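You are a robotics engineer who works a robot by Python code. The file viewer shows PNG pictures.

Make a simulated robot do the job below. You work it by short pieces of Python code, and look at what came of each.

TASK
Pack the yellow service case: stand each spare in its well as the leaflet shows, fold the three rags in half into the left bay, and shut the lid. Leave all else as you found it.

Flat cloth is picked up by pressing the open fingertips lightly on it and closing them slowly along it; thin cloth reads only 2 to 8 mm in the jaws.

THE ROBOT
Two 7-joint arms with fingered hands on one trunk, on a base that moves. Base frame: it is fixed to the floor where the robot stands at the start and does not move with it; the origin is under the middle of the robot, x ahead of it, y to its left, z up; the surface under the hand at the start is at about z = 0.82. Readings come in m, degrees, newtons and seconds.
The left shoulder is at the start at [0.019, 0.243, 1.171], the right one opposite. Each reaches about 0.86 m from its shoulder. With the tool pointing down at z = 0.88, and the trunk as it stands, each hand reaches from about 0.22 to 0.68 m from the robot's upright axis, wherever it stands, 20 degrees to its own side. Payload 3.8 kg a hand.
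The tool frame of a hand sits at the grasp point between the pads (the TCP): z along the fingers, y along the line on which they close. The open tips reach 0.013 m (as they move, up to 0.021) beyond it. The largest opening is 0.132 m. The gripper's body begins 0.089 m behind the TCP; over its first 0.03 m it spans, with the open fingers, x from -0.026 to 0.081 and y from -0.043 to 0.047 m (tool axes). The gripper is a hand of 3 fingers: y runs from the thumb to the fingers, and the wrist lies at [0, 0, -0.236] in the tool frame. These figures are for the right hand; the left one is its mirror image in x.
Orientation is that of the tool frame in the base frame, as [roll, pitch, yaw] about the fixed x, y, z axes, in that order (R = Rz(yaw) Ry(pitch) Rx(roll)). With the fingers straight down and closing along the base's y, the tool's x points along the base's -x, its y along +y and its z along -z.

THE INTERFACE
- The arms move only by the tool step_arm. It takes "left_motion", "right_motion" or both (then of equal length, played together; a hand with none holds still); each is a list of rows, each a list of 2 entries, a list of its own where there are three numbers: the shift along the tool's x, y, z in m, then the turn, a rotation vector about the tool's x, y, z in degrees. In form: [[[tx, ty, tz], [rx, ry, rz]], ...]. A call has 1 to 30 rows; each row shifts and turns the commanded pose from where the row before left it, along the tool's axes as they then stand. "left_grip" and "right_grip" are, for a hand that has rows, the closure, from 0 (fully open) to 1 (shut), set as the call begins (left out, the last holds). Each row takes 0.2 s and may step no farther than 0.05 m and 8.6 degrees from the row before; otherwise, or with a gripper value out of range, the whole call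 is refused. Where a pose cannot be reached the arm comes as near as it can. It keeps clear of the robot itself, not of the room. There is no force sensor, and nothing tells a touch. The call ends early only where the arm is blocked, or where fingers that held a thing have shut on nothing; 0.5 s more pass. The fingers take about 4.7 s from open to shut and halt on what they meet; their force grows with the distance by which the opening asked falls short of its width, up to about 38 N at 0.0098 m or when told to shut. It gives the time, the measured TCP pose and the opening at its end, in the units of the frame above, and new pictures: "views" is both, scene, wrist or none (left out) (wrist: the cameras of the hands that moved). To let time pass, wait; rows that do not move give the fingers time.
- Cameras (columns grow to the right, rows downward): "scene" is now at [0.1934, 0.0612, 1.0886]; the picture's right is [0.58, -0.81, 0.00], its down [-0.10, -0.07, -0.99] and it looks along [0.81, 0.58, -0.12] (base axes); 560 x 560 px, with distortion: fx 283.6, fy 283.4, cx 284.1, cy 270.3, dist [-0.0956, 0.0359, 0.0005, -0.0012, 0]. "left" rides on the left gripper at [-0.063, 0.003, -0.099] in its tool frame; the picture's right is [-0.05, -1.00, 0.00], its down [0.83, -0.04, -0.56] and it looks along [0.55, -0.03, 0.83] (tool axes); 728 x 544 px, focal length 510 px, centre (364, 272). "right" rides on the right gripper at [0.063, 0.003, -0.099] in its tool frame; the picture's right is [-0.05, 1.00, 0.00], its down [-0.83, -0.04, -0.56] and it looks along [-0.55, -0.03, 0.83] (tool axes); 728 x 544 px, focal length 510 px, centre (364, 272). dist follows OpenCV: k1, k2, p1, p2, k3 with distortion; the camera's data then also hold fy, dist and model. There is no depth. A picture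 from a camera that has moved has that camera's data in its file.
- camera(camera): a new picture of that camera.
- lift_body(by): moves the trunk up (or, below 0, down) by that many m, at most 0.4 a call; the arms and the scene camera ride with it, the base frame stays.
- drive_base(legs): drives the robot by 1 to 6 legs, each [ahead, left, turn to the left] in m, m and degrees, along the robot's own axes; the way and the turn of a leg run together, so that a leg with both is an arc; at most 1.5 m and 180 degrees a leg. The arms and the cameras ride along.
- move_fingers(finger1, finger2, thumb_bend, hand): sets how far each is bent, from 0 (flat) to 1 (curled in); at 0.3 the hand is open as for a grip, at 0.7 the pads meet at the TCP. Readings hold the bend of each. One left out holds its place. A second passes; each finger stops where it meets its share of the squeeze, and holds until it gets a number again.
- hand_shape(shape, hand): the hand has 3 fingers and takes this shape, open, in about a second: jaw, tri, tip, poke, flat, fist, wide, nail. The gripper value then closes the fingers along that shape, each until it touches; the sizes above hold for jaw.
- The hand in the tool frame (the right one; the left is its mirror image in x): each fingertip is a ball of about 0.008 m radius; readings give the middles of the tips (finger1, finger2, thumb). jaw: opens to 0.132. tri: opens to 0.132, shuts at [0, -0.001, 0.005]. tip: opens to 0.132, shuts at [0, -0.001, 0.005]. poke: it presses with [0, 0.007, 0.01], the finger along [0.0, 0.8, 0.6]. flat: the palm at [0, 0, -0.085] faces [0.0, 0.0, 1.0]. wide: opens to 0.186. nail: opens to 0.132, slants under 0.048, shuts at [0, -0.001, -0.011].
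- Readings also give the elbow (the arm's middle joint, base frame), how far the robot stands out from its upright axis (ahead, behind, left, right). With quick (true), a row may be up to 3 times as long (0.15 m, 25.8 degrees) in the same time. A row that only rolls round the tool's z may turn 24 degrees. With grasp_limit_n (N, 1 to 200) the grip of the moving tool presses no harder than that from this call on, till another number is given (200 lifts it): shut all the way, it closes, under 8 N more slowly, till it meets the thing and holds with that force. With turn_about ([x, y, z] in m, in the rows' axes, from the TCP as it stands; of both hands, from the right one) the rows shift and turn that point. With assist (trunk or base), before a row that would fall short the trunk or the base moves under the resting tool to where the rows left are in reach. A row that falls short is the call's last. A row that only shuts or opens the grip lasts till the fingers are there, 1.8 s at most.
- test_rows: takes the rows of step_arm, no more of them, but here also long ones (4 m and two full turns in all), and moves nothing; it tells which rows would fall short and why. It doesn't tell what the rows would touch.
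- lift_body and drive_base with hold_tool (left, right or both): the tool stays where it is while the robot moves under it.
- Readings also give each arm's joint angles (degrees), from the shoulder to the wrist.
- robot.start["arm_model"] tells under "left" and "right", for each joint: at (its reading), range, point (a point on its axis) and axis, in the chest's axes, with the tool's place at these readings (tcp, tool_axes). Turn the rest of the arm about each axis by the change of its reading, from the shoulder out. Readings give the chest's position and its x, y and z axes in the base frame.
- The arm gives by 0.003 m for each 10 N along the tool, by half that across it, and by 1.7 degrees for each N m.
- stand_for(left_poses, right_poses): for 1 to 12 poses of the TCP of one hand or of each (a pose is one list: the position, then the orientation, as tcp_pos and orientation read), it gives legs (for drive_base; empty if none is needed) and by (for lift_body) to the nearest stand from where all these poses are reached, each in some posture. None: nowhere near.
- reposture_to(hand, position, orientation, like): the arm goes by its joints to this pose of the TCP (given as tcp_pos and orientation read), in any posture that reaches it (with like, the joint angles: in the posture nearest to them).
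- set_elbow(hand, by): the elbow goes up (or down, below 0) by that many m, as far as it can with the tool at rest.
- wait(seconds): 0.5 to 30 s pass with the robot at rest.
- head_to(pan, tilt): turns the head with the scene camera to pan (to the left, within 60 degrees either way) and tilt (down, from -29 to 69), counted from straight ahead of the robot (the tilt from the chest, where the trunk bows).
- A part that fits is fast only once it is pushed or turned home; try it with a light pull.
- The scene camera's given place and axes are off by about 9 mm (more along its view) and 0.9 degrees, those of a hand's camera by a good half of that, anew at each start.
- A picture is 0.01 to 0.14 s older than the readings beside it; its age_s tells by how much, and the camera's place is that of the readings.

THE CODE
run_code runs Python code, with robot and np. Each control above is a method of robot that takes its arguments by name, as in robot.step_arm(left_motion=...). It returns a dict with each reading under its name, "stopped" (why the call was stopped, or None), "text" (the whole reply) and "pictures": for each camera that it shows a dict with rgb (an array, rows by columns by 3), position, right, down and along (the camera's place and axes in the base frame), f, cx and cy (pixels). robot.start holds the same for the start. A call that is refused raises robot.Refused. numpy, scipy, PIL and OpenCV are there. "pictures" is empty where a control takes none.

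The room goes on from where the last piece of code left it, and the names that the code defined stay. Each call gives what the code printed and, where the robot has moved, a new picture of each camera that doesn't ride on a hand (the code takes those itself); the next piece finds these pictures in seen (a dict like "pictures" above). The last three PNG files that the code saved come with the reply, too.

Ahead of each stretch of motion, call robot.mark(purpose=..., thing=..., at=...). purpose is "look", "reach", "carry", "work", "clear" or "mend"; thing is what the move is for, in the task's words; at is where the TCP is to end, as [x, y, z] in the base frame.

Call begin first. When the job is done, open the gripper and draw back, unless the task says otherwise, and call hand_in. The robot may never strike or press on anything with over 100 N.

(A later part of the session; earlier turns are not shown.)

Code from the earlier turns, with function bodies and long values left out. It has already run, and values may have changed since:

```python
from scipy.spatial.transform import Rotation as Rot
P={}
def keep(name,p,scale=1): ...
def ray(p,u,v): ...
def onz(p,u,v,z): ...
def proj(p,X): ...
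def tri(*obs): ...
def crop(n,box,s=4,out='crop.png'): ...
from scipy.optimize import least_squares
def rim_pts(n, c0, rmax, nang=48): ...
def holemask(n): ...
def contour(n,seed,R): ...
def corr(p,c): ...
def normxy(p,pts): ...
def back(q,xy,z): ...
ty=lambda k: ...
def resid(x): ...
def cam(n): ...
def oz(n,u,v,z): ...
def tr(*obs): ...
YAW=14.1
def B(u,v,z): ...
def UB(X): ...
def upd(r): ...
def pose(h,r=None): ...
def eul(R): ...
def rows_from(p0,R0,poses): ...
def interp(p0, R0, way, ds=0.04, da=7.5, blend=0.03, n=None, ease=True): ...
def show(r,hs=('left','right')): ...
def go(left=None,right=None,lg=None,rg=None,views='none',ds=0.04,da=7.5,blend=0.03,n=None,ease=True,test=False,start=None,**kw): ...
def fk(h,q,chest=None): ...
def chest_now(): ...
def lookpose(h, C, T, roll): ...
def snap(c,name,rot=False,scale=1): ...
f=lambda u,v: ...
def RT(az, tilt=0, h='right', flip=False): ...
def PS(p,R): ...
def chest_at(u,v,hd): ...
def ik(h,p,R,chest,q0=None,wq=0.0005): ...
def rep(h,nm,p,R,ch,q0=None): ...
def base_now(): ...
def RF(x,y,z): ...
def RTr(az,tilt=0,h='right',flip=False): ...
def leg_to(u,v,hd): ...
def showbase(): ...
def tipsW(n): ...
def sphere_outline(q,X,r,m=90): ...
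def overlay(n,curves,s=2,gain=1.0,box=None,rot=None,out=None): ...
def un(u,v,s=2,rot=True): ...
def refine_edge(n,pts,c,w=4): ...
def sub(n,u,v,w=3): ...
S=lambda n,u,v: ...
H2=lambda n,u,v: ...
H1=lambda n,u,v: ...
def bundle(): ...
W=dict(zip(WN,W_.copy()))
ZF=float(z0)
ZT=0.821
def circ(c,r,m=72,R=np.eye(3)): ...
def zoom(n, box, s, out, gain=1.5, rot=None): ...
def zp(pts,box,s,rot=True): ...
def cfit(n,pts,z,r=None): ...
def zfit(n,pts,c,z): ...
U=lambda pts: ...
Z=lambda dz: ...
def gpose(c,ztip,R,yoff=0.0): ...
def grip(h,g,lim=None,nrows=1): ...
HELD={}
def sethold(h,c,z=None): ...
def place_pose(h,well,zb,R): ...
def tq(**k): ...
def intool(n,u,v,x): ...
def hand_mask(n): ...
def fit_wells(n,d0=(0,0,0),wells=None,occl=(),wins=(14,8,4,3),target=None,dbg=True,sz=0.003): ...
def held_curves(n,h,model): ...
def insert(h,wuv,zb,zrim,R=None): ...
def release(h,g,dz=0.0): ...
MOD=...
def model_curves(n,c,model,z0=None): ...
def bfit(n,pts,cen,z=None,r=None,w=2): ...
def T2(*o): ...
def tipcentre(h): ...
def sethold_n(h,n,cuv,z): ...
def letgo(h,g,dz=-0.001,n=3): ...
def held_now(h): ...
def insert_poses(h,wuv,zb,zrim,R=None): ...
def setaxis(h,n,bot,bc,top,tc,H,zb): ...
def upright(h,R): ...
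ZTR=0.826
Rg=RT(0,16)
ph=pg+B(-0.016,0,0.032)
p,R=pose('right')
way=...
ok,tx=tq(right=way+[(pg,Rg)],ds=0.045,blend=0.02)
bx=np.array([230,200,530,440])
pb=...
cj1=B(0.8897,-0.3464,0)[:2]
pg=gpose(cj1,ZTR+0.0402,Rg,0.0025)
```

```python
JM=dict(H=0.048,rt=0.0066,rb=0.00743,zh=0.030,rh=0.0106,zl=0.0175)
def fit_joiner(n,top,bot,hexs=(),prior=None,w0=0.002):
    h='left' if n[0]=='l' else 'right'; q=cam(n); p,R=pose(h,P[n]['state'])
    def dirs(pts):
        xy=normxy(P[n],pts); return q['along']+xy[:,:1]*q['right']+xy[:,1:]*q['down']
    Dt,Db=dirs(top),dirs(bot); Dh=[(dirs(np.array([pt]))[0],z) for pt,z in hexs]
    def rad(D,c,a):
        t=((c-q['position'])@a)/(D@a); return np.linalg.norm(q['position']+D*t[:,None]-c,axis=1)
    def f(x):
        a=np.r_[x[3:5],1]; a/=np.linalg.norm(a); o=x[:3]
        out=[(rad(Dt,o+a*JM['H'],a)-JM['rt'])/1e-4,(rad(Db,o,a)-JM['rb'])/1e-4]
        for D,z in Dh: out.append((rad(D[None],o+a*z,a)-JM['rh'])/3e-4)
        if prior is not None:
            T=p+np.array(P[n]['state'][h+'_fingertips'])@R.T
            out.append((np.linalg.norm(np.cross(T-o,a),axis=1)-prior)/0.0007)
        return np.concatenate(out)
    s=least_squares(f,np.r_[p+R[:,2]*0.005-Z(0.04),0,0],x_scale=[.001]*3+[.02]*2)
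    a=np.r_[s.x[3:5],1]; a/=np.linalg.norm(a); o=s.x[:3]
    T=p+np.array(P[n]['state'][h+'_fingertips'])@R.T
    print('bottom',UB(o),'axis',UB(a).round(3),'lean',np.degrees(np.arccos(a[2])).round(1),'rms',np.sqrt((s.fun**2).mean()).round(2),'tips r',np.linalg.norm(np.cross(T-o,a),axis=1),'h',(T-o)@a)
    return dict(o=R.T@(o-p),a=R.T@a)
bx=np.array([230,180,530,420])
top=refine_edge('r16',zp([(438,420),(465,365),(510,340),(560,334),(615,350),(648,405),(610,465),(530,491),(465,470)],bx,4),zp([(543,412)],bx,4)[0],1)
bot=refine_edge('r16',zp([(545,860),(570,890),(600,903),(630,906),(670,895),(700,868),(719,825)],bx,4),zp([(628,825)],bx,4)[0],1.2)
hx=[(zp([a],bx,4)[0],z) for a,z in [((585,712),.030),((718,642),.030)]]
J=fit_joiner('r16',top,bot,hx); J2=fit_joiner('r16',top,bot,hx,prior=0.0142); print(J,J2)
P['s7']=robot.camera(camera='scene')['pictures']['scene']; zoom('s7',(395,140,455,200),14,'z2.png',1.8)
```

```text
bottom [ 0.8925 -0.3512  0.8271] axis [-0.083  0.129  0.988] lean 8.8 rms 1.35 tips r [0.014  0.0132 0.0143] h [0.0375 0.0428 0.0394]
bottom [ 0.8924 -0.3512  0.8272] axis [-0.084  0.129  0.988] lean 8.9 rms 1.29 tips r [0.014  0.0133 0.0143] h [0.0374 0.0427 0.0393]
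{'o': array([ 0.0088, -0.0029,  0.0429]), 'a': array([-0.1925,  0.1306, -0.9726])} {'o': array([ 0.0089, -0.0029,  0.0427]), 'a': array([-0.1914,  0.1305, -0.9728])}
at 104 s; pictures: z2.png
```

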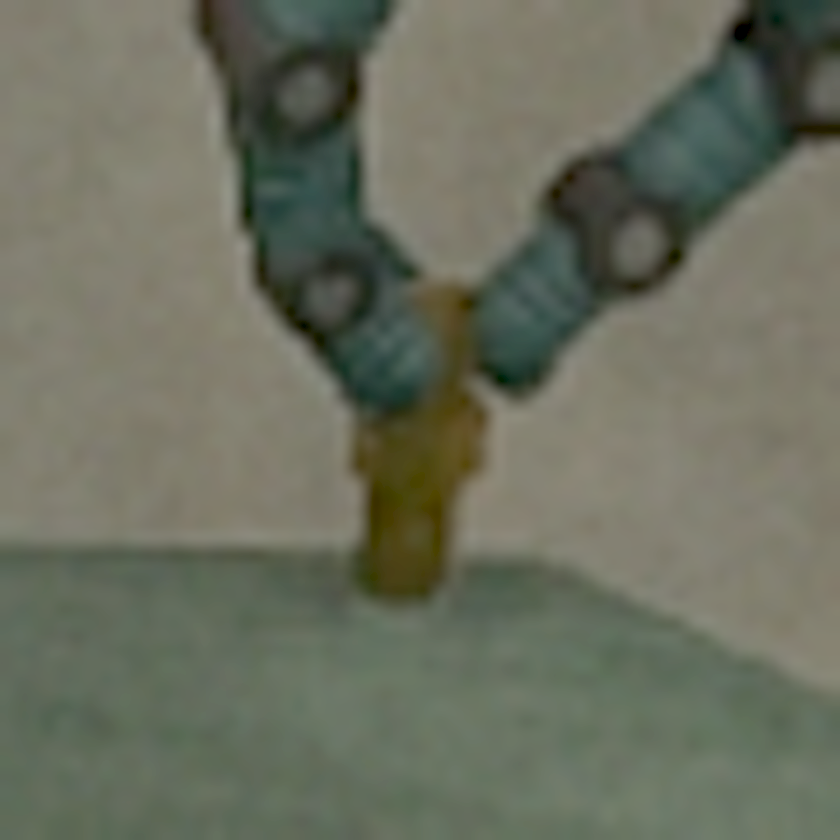

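```python
HELD['right']=J2
p,R=pose('right'); pe=RF(0.40,-0.33,0.95); Re=RTr(-10,8)
way=[(p+B(-0.01,0,0.045),R),(pe,Re)]
ok,tx=tq(right=way); print(tx,UB(pe))
robot.mark(purpose='carry',thing='joiner',at=(pe+Z(0.06)).tolist())
r=go(right=way,ds=0.04)
r=upd(robot.lift_body(by=0.06)); show(r); print(r['right_fingertips'],r['chest position'])
_=snap('right','r17',rot=True); zoom('r17',(230,180,530,420),4,'z1.png',1.8)
```

```text
every row is in reach [ 0.5332 -0.1898  0.95  ]
t 107.1 stopped None base [0.0479, -0.1109, 45.8]
  right uvz [ 0.5334 -0.1879  0.9487] z_t [ 0.133  0.046 -0.99 ] x_t [-0.922 -0.36  -0.141] w 0.0042 q [79.3, 101.8, -46.4, 130.9, 97.7, -84.5, -26.2] elb [ 0.446 -0.492  1.186]
t 108.4 stopped None base [0.0479, -0.1109, 45.8]
  left uvz [0.1322 0.3275 0.9664] z_t [ 0.085  0.021 -0.996] x_t [0.955 0.283 0.087] w 0.0416 q [37.1, 91.8, -20.1, 134.3, -87.4, 87.4, 129.2] elb [-0.173  0.41   1.191]
  right uvz [ 0.5332 -0.1873  1.006 ] z_t [ 0.13   0.049 -0.99 ] x_t [-0.923 -0.36  -0.139] w 0.0042 q [58.7, 85.9, -34.2, 122.8, 90.8, -94.5, -28.0] elb [ 0.443 -0.489  1.194]
[[0.0117, 0.0117, 0.0057], [-0.0119, 0.0059, 0.0041], [-0.0008, -0.011, 0.0034]] [0.0466, -0.1141, 1.174]
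at 108 s; pictures: scene, r17.png, z1.png
```

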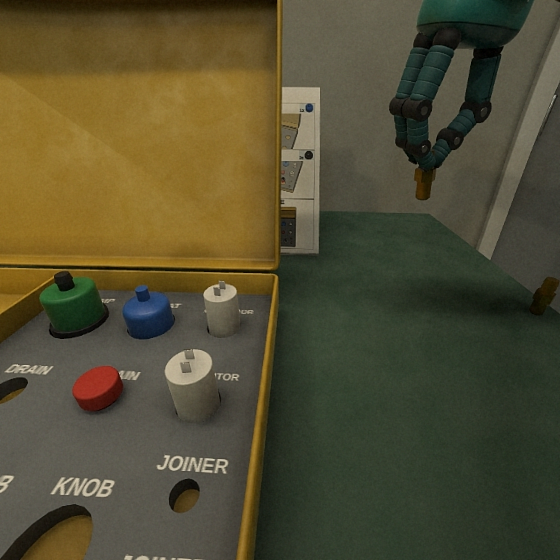

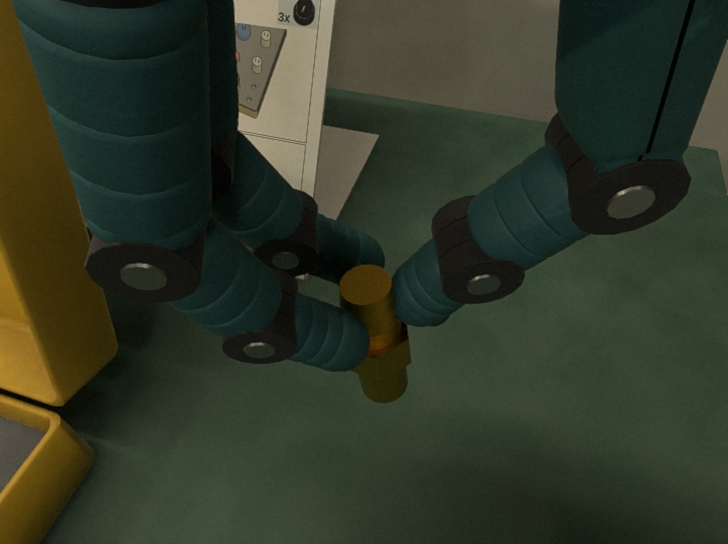

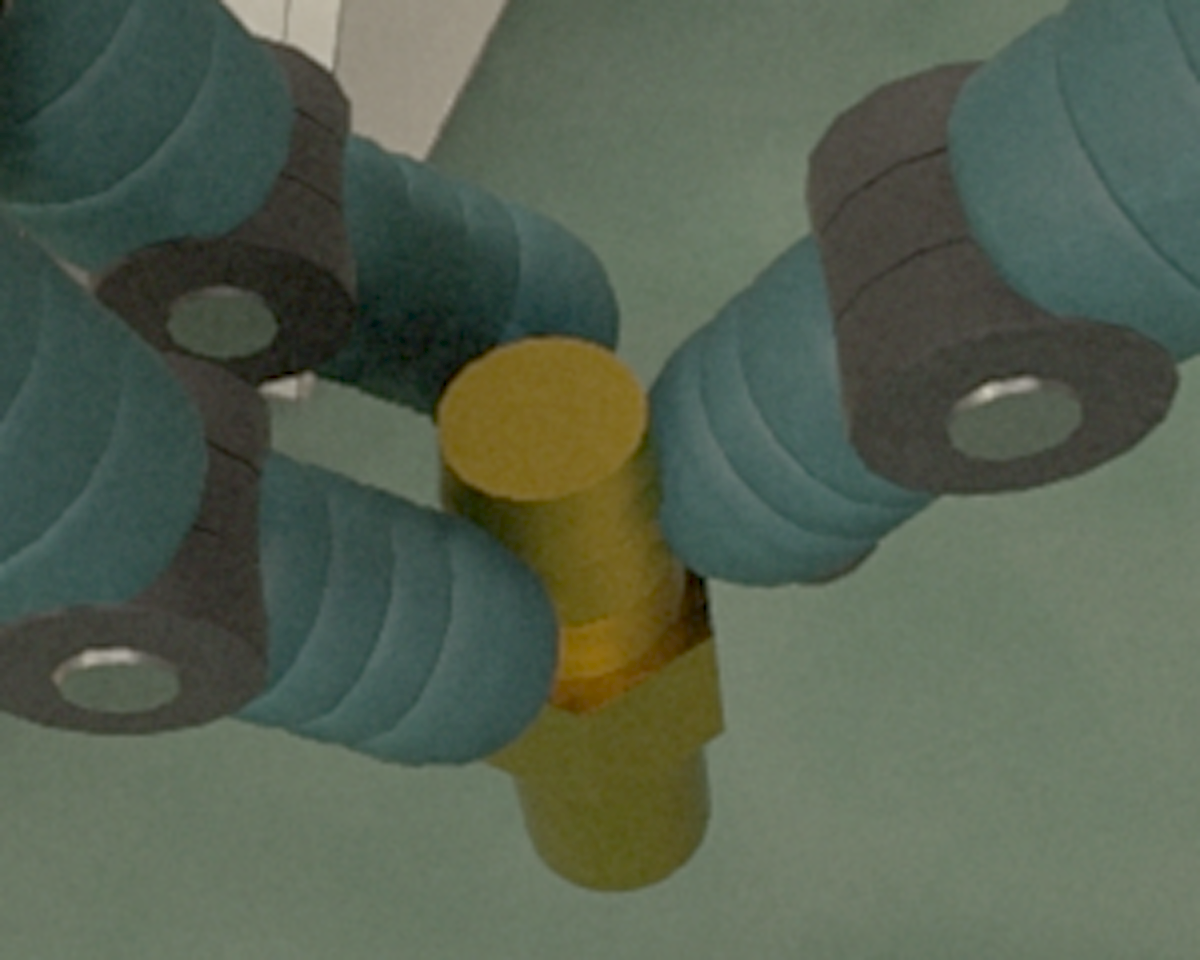

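```python
def emu(stand,**ways):
    b,h=base_now(); Rz=Rot.from_euler('z',h-(stand[2]+YAW),degrees=True).as_matrix(); o=B(stand[0],stand[1],0)
    a={k+'_motion':rows_from(*pose(k),[(b+Rz@(p-o),Rz@R) for p,R in w]) for k,w in ways.items()}
    t=robot.test_rows(**a); return t['text'].split('\n')[0][:200]
def L(u,v,z,az,tl=0): return (B(u,v,z),RT(az,tl,'left'))
def Rr(u,v,z,az,tl=0): return (B(u,v,z),RT(az,tl,'right'))
for st in [(0.04,0.465,-35),(0.04,0.50,-40),(0.05,0.50,-45)]:
    print(st)
    for nm,pk,wl_,tl in [('drain',(.781,.934,.85,20),(.3616,.1785,.858,-70),10),('kC',(.816,.495,.848,-15),(.271,.069,.856,-80),10),('kB',(.791,.618,.848,-10),(.271,.132,.856,-80),3),('kA',(.669,.908,.848,20),(.271,.195,.856,-80),0)]:
        w=[L(0.6,0.68,0.95,-20,5),L(pk[0]-.02,pk[1],.89,pk[3],tl),L(*pk,tl),L(pk[0]-.01,pk[1],.92,pk[3],tl),L(0.58,0.64,0.93,-45,0),L(0.445,0.48,0.93,-72,0),L(0.39,0.33,0.93,-78,0),L(wl_[0],wl_[1],0.92,wl_[3],tl),L(*wl_,tl)]
        print('  ',nm,emu(st,left=w))
    print('   j',emu(st,right=[Rr(0.25,0.0,0.97,-30,10),Rr(0.2994,0.008,0.92,-20,10),Rr(0.2994,0.008,0.875,-20,10)]))
```

```text
(0.04, 0.465, -35)
   drain every row is in reach
   kC every row is in reach
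   kB every row is in reach
   kA every row is in reach
   j every row is in reach
(0.04, 0.5, -40)
   drain every row is in reach
   kC every row is in reach
   kB every row is in reach
   kA every row is in reach
   j every row is in reach
(0.05, 0.5, -45)
   drain every row is in reach
   kC every row is in reach
   kB every row is in reach
   kA every row is in reach
   j every row is in reach
at 108 s; pictures: scene
```

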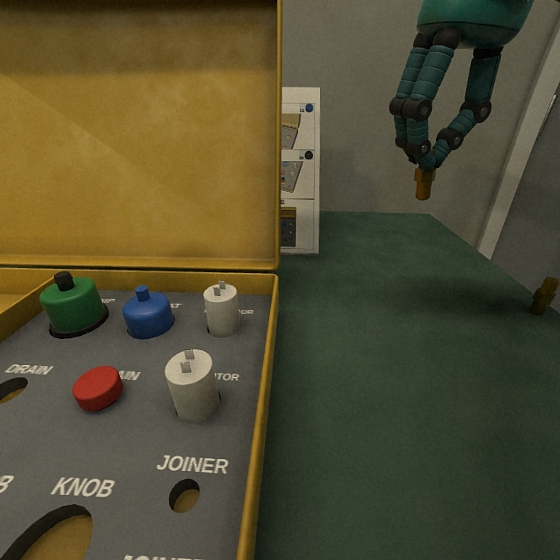

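```python
cdl=B(0.7812,0.9338,0)[:2]
robot.mark(purpose='reach',thing='drain',at=np.r_[cdl,0.848].tolist())
r=upd(robot.drive_base(legs=[leg_to(0.04,0.49,-40)])); show(r); showbase()
for tl in (3,6,9,12):
    Rg=RT(15,tl,'left'); pg=gpose(cdl,ZT+0.023,Rg,0.0015); ph=pg+B(-0.012,0,0.035)
    ok,tx=tq(left=[(ph,Rg),(pg+B(0.008,0,0),Rg)]); print(tl,tx)
    if ok: break
pr,Rr_=pose('right')
if ok:
    r=go(left=[(ph+B(-0.05,-0.05,0.04),Rg),(ph,Rg)],right=[(pr+B(-0.03,-0.08,0),Rr_)],lg=0.64,ds=0.045)
    _=snap('left','l13',rot=True)
    _=overlay('l13',model_curves('l13',cdl,MOD['drain'],ZT),gain=1.5)
```

```text
t 114.4 stopped None base [-0.0744, 0.4864, -26.4]
  left uvz [0.5038 0.5261 0.9686] z_t [ 0.051 -0.077 -0.996] x_t [ 0.565 -0.82   0.092] w 0.0416 q [37.3, 92.0, -19.8, 134.5, -87.2, 87.4, 129.4] elb [0.487 0.843 1.193]
  right uvz [ 0.1389 -0.0147  1.0087] z_t [ 0.09  -0.113 -0.99 ] x_t [-0.628  0.765 -0.144] w 0.0044 q [59.0, 86.2, -34.0, 123.0, 90.9, -94.5, -27.9] elb [-0.176 -0.023  1.196]
base uv [0.0463 0.4899 0.    ] hd -40.5
3 every row is in reach
t 117.6 stopped None base [-0.0745, 0.4862, -26.4]
  left uvz [0.7677 0.9344 0.8839] z_t [ 0.053  0.011 -0.999] x_t [0.965 0.258 0.054] w 0.0471 q [28.5, 95.4, -49.5, 40.2, -60.9, 71.2, 96.4] elb [0.472 0.863 1.187]
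  right uvz [ 0.108  -0.0957  1.009 ] z_t [ 0.093 -0.113 -0.989] x_t [-0.628  0.764 -0.146] w 0.0044 q [53.2, 92.2, -32.4, 110.6, 92.2, -89.5, -45.3] elb [-0.205 -0.011  1.211]
at 118 s; pictures: scene, l13.png, ov_l13.png
```

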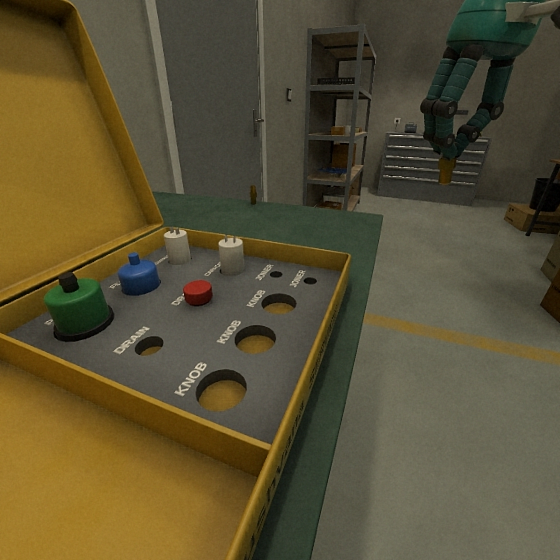

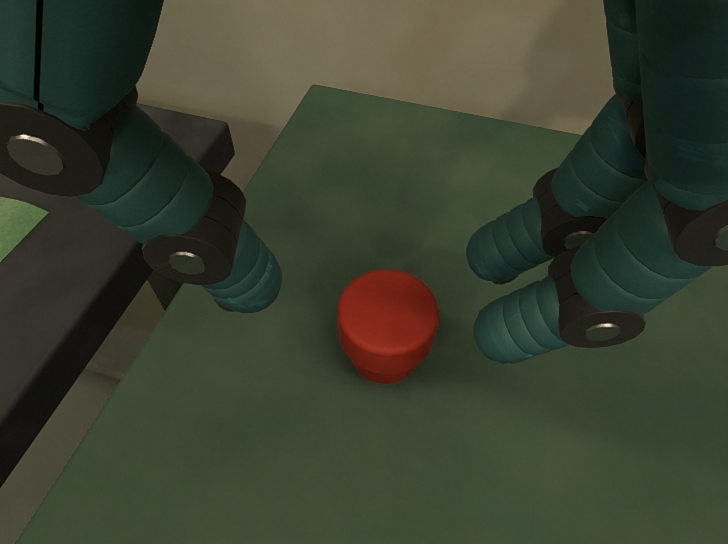

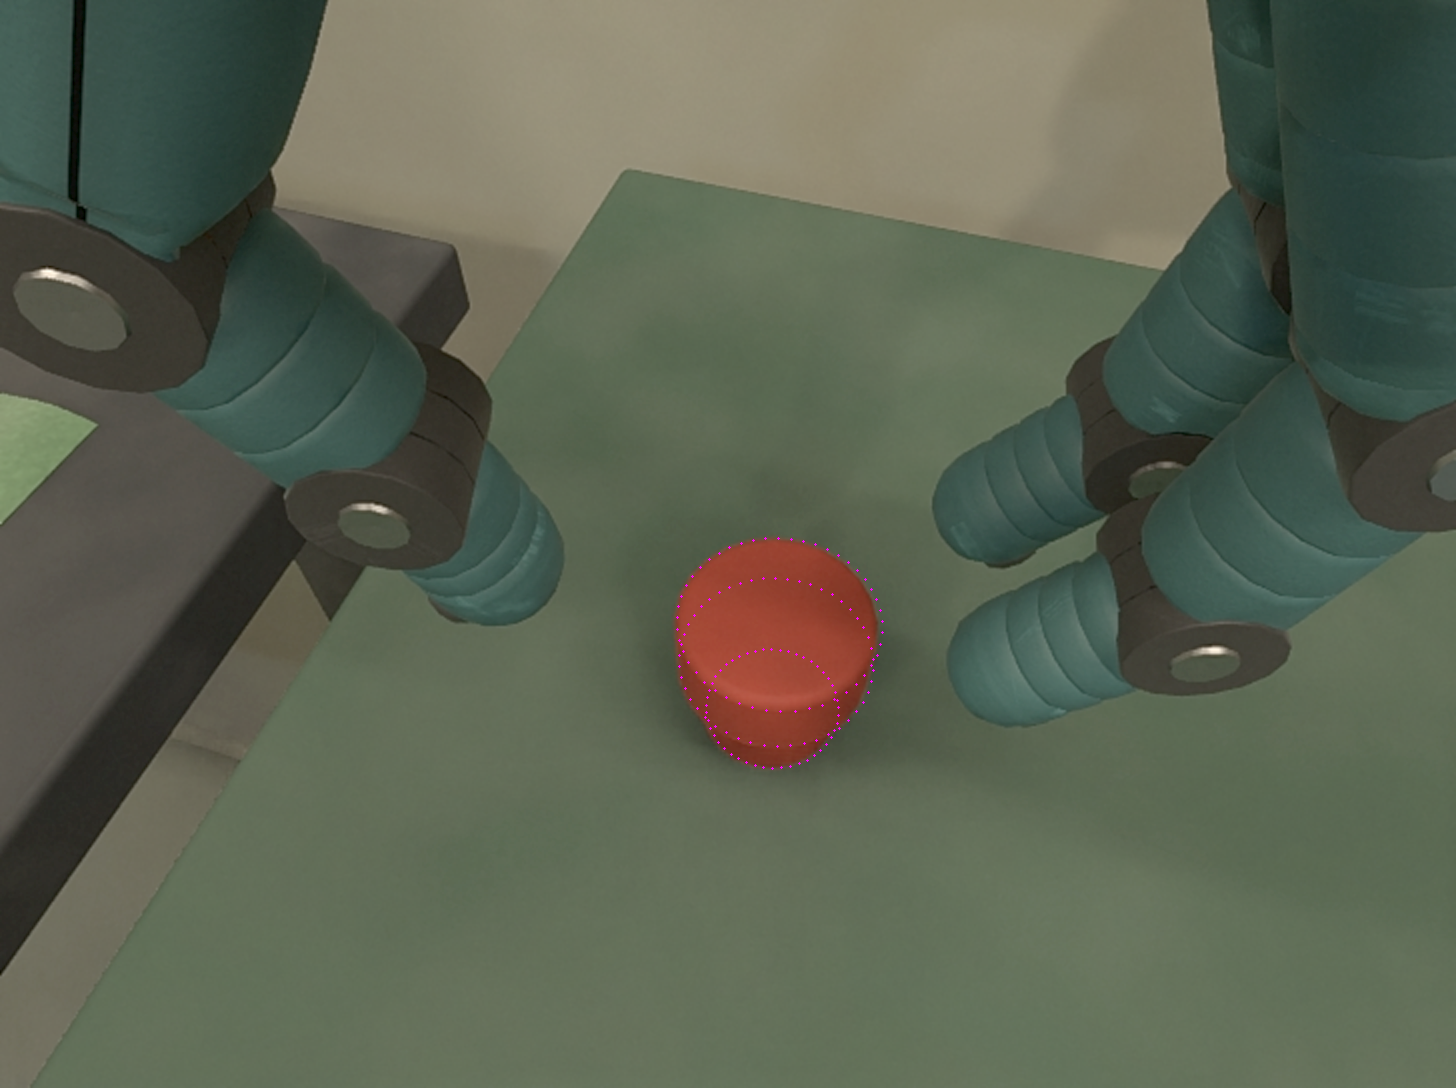

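```python
cdl=B(0.7812,0.9342,0)[:2]; pg=gpose(cdl,ZT+0.023,Rg,0.001)
r=go(left=[(pg+Z(0.018),Rg),(pg,Rg)],ds=0.02,blend=0.01)
r=grip('left',1.0,8); tipcentre('left')
_=snap('left','l14',rot=True); overlay('l14',[],gain=1.6);
```

```text
t 118.7 stopped None base [-0.0745, 0.4862, -26.4]
  left uvz [0.7804 0.9358 0.8496] z_t [ 0.043  0.015 -0.999] x_t [0.966 0.255 0.045] w 0.0471 q [37.8, 84.7, -51.5, 23.3, -67.6, 74.5, 89.7] elb [0.495 0.829 1.141]
t 120.3 None w 0.0234 [[-0.0124, 0.019, 0.0051], [0.0118, 0.0208, 0.0046], [0.0001, -0.0199, 0.0032]] [0.7806 0.9358 0.8496]
tip circle [0.001  0.0019] 0.01378134067468063 [0.7823 0.9344 0.8446]
at 120 s; pictures: scene, l14.png, ov_l14.png
```

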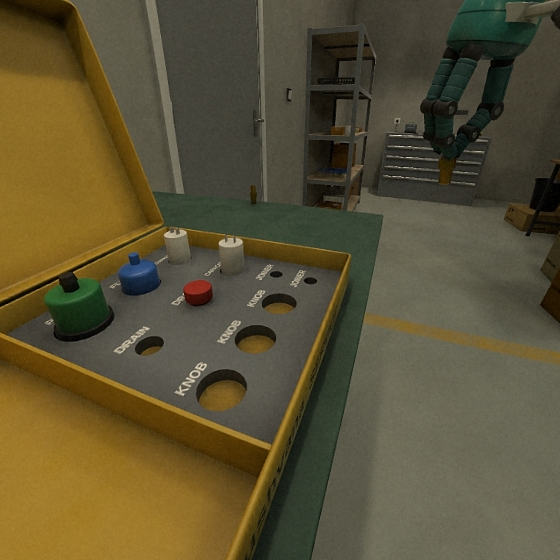

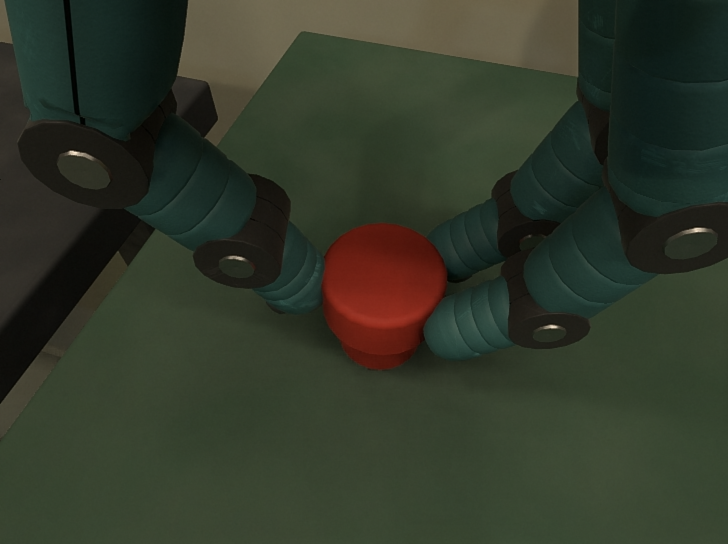

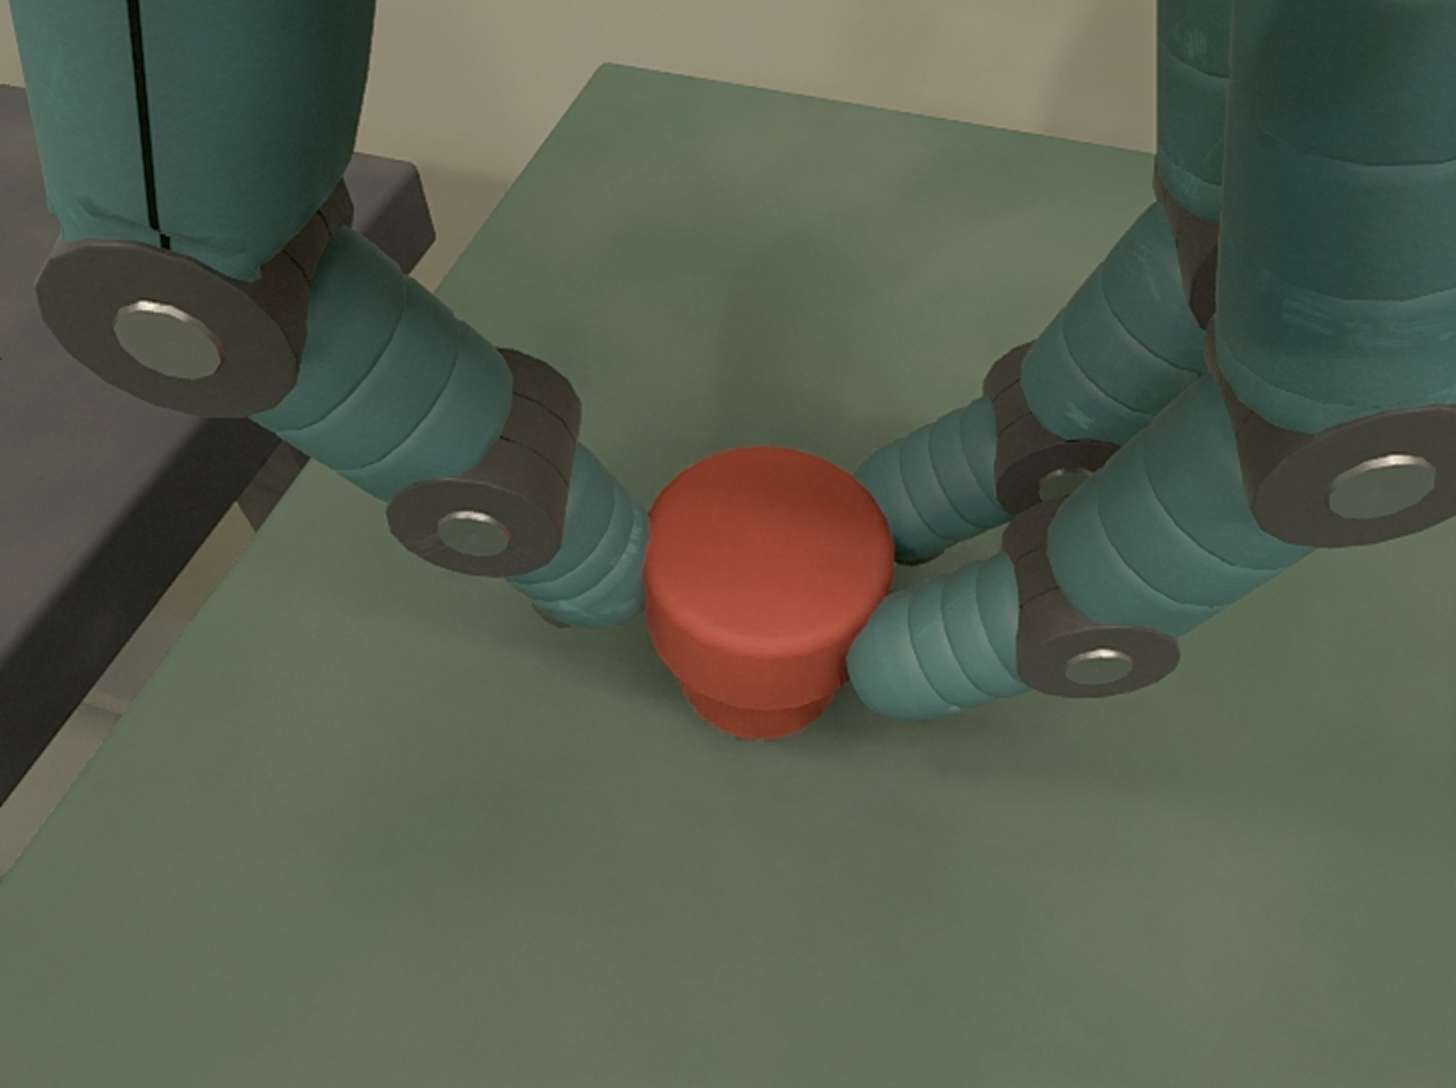

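```python
d14b=[(685,695),(703,720),(730,735),(760,740),(790,734),(815,719),(831,696)]; d14t=[(645,552),(658,503),(705,461),(768,446),(832,461),(878,502),(894,552)]
setaxis('left','l14',d14b,(758,672),d14t,(769,552),0.0283,ZT)
DL=B(-0.0013,0.002,-0.001)
Rw=upright('left',RT(-68,3,'left')); pw=place_pose('left',W['drain1']+DL[:2],ZF+0.012,Rw)
p,R=pose('left')
way=[(p+B(-0.012,-0.01,0.06),R),(B(0.58,0.64,0.925),RT(-42,0,'left')),(B(0.445,0.48,0.925),RT(-68,0,'left')),(B(0.385,0.32,0.925),Rw),(pw+Z(0.035),Rw),(pw,Rw)]
wayR=[(B(0.225,-0.15,0.96),RT(-40,10))]
ok,tx=tq(left=way,right=wayR,ds=0.045,blend=0.025); print(tx)
if ok:
    robot.mark(purpose='carry',thing='drain',at=place_pose('left',W['drain1'],0.829,Rw).tolist())
    r=go(left=way,right=wayR,ds=0.045,blend=0.025)
    _=snap('left','l15',rot=True)
    d,cv=fit_wells('l15',d0=DL,wells=['drain1','knob1','knob2','knob3'],occl=[[(635,440),(900,440),(838,696),(819,725),(760,747),(700,726),(678,695)]],target='drain1')
    _=overlay('l15',cv+held_curves('l15','left',MOD['drain']),gain=1.7)
```

```text
l14 uv [0.7816 0.935 ] r 0.0116 e 0.0001
l14 uv [0.7832 0.935 ] r 0.0152 e 0.0003
{'o': array([-0.0005,  0.0012,  0.0286]), 'a': array([ 0.0993,  0.0085, -0.995 ])} lean 3.2
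every row is in reach
t 125.2 stopped None base [-0.0744, 0.4862, -26.4]
  left uvz [0.3622 0.1815 0.8811] z_t [ 0.031 -0.096 -0.995] x_t [ 0.373 -0.922  0.101] w 0.0234 q [78.8, 24.4, -61.6, 93.5, -112.8, 94.6, 141.7] elb [0.479 0.474 1.082]
  right uvz [ 0.2254 -0.1494  0.9602] z_t [ 0.132 -0.113 -0.985] x_t [-0.753  0.634 -0.174] w 0.0044 q [65.9, 68.6, -41.6, 85.8, 77.6, -91.1, -61.8] elb [-0.088 -0.036  1.146]
l15 shift uvz mm [-1.2  2.2 -2.9] {'drain1': 29, 'knob1': 14, 'knob2': 28}
held bottom [0.3618 0.1788 0.8526] lean 0.1
at 125 s; pictures: scene, l15.png, ov_l15.png
```

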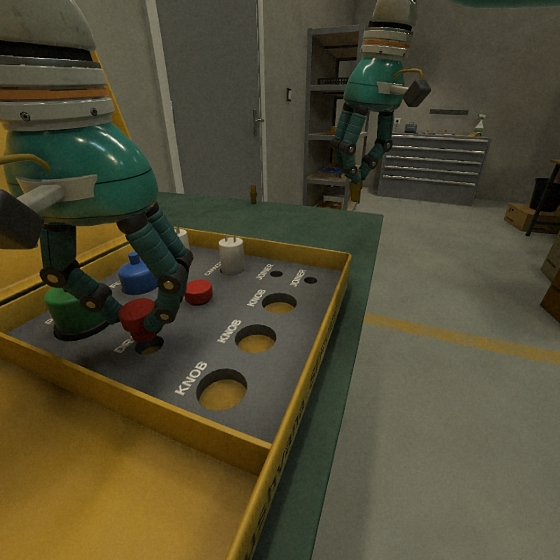

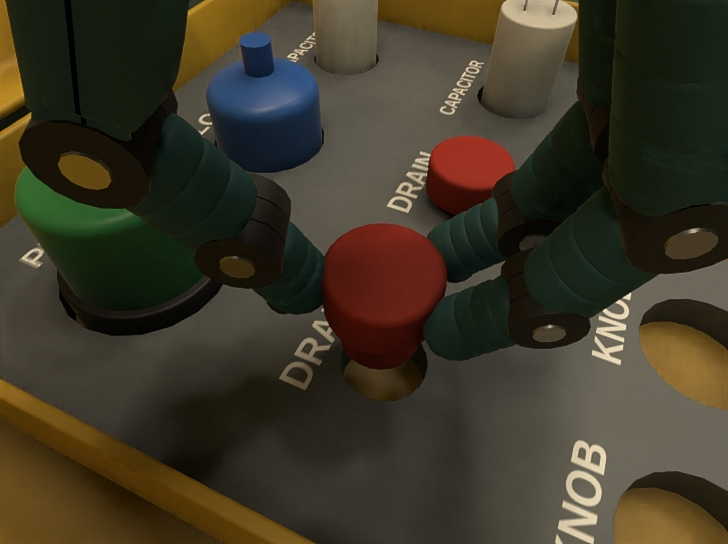

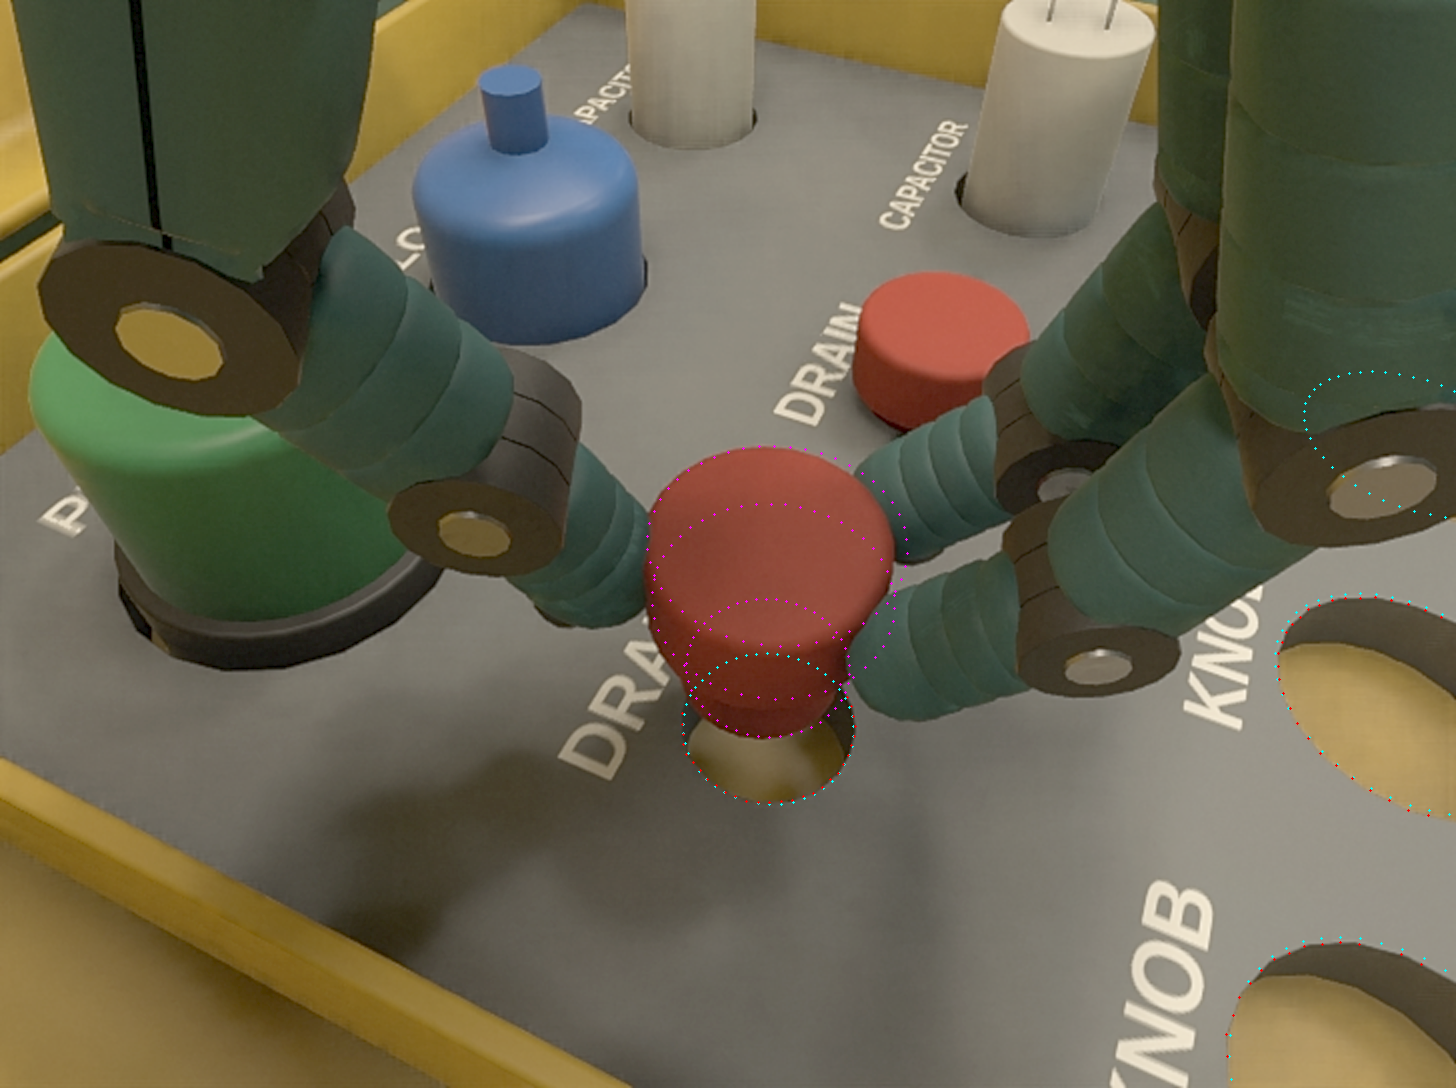

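```python
def rehold(h,n,bot,bc,dz=0.0):
    zb=held_now(h)[2]+dz; c=bfit(n,bot,bc,zb); p,R=pose(h); HELD[h]['o']=R.T@(np.r_[c,zb]-p)
rehold('left','l15',[(686,695),(704,719),(731,733),(760,738),(790,733),(815,718),(831,696)],(758,672),-0.0015)
wl=UB(np.r_[W['drain1'],0]+d)[:2]; print(wl)
r=insert('left',wl,ZF+d[2]-0.0105,ZF+d[2])
_=snap('left','l16',rot=True)
```

```text
l15 uv [0.363 0.179] r 0.0116 e 0.0001
[0.3604 0.1807]
t 126.5 stopped None base [-0.0744, 0.4862, -26.4]
  left uvz [0.3596 0.1837 0.8588] z_t [ 0.032 -0.096 -0.995] x_t [ 0.374 -0.922  0.101] w 0.0234 q [76.8, 24.0, -63.2, 93.2, -114.8, 92.7, 141.7] elb [0.477 0.477 1.07 ]
want [0.3596 0.1833 0.8588] bottom at [0.3603 0.1812 0.8288]
at 126 s; pictures: scene, l16.png
```

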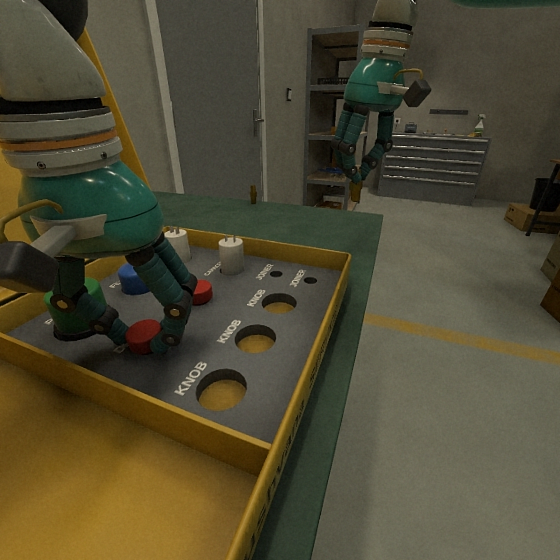

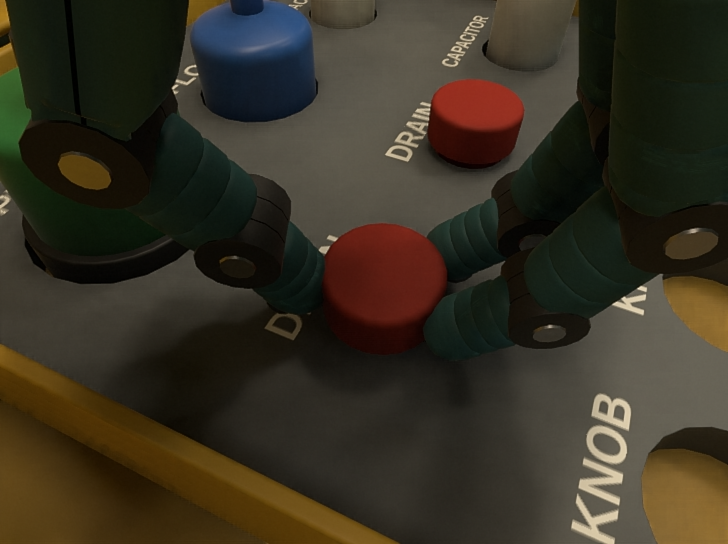

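```python
robot.mark(purpose='clear',thing='drain',at=(pose('left')[0]+Z(0.06)).tolist())
r=grip('left',0.70)
KN={'C':B(0.8168,0.4948,0)[:2],'B':B(0.7912,0.618,0)[:2],'A':B(0.6693,0.9085,0)[:2]}
def to_knob(k,az,tls,name):
    global Rg,pg
    p,R=pose('left')
    for tl in tls:
        Rg=RT(az,tl,'left'); pg=gpose(KN[k],ZT+0.022,Rg,0.001); ph=pg+B(-0.012,0,0.035)
        mid={'C':(0.56,0.58),'B':(0.57,0.60),'A':(0.52,0.68)}[k]
        way=[(p+Z(0.06),R),(B(0.385,0.32,0.925),RT(-75,2,'left')),(B(0.445,0.48,0.925),RT(-68,0,'left')),(B(mid[0],mid[1],0.925),RT(-45,0,'left')),(ph+B(-0.06,0.01 if k!='A' else -0.06,0.025),Rg),(ph,Rg)]
        ok,tx=tq(left=way+[(pg+B(0.006,0,0),Rg)],ds=0.045,blend=0.025); print(tl,tx)
        if ok: break
    if not ok: return
    robot.mark(purpose='reach',thing='knob',at=pg.tolist())
    r=go(left=way,ds=0.045,blend=0.025,lg=0.67)
    _=snap('left',name,rot=True); _=overlay(name,model_curves(name,KN[k],MOD['knob'],ZT),gain=1.6)
to_knob('C',-15,(3,6,9),'l17')
```

```text
t 127.7 None w 0.038 [[-0.0112, 0.0262, 0.0052], [0.012, 0.0274, 0.0061], [-0.0002, -0.0285, 0.0036]] [0.3597 0.1837 0.859 ]
3 every row is in reach
t 132.0 stopped None base [-0.0745, 0.4862, -26.4]
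  left uvz [0.8048 0.4955 0.8839] z_t [ 0.049 -0.013 -0.999] x_t [ 0.965 -0.257  0.051] w 0.0419 q [69.8, 61.0, -50.1, 47.9, -101.9, 85.9, 114.8] elb [0.546 0.666 1.133]
at 132 s; pictures: scene, l17.png, ov_l17.png
```

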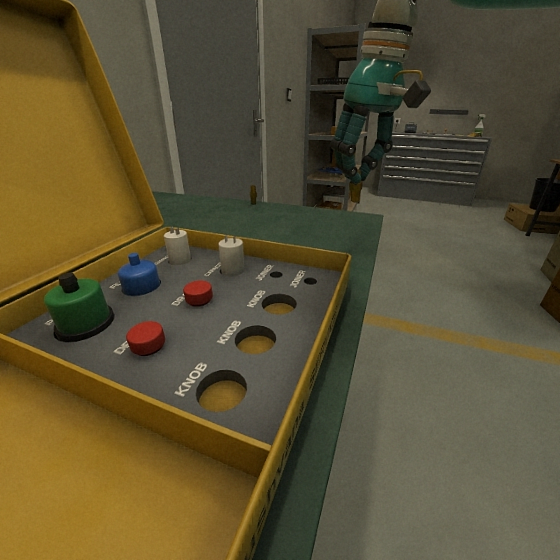

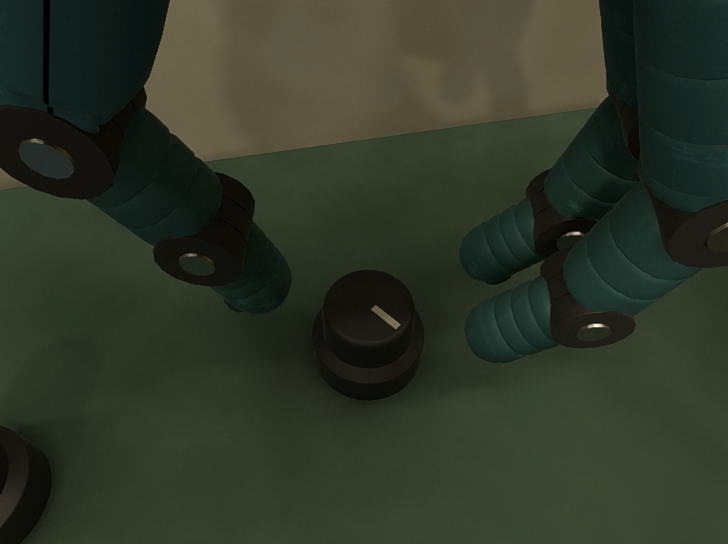

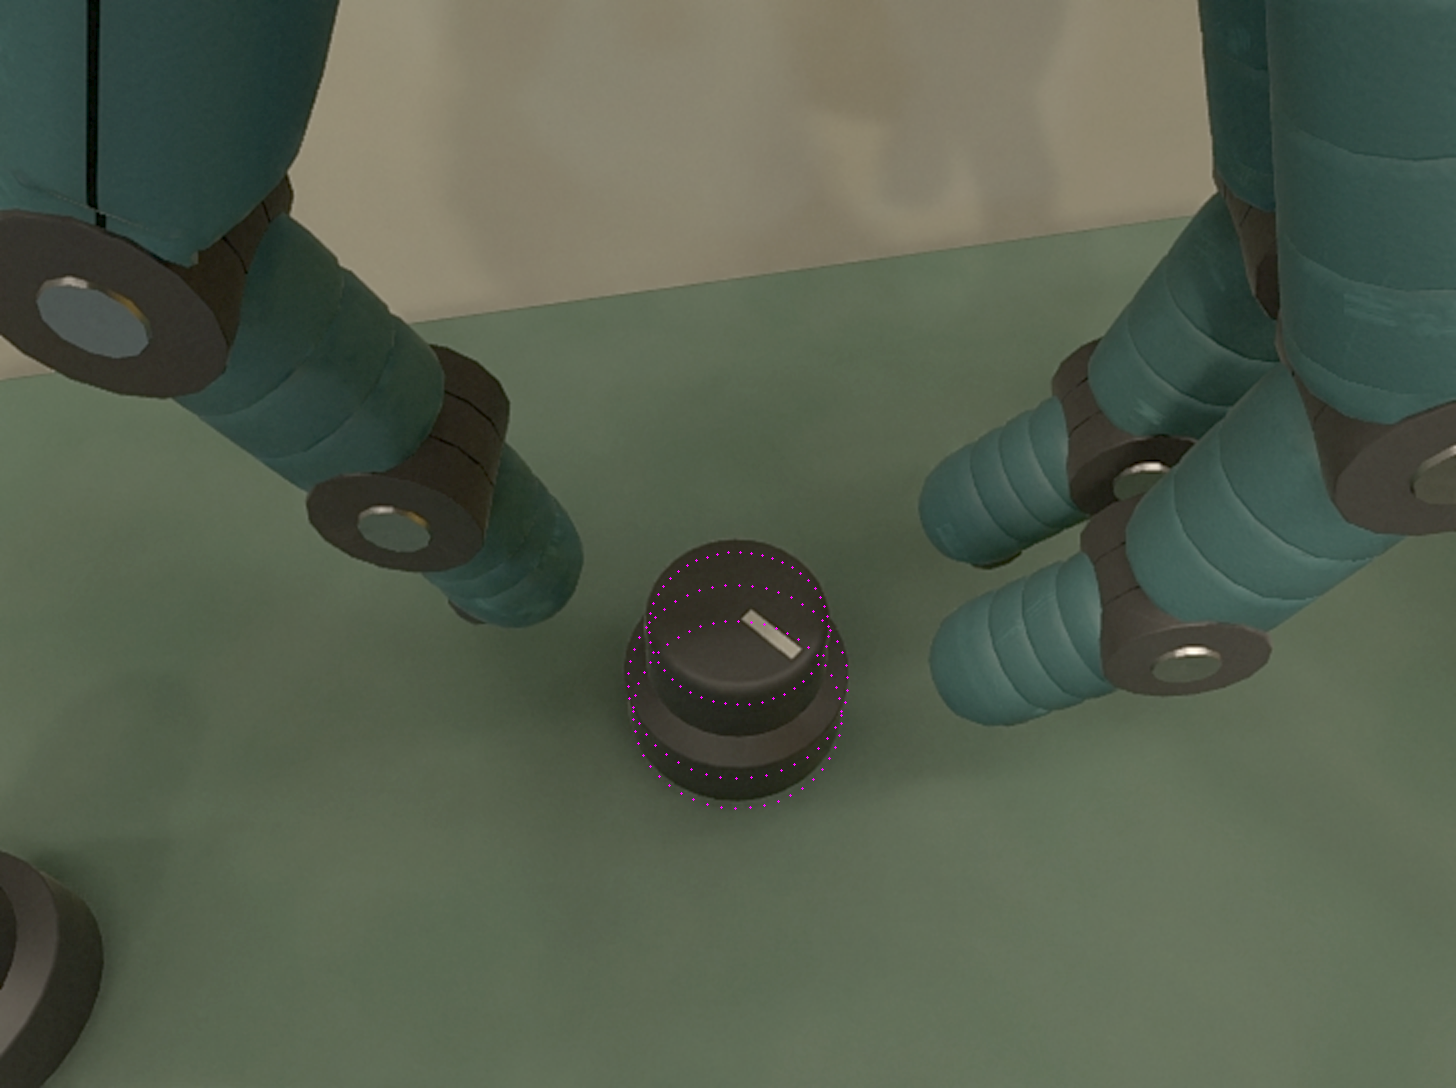

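```python
c=bfit('l17',[(635,735),(660,772),(695,793),(735,800),(778,792),(815,768),(840,728)],(736,705))
print(zfit('l17',U([(645,612),(665,567),(700,546),(737,540),(778,547),(812,570),(830,612)]),c,0.85))
def grasp_knob(c,name):
    global pg
    pg=gpose(c,ZT+0.022,Rg,0.001)
    r=go(left=[(pg+Z(0.018),Rg),(pg,Rg)],ds=0.02,blend=0.01)
    r=grip('left',1.0,8); tipcentre('left')
    _=snap('left',name,rot=True); overlay(name,[],gain=1.8)
grasp_knob(c,'l18')
```

```text
l17 uv [0.8183 0.4948] r 0.0187 e 0.0001
(np.float64(0.02880492491146469), np.float64(0.014523681076474435), np.float64(0.00025710421812512665))
t 132.9 stopped None base [-0.0744, 0.4862, -26.4]
  left uvz [0.8184 0.4965 0.8478] z_t [ 0.052 -0.014 -0.999] x_t [ 0.965 -0.257  0.054] w 0.0419 q [70.4, 55.4, -51.2, 36.3, -102.8, 81.5, 108.6] elb [0.544 0.638 1.119]
t 134.5 None w 0.0216 [[-0.0109, 0.0202, 0.0057], [0.0125, 0.0182, 0.0061], [-0.0003, -0.0192, 0.0033]] [0.8186 0.4965 0.8487]
tip circle [-0.0007  0.0018] 0.013025764808277353 [0.8178 0.4949 0.8437]
at 135 s; pictures: scene, l18.png, ov_l18.png
```

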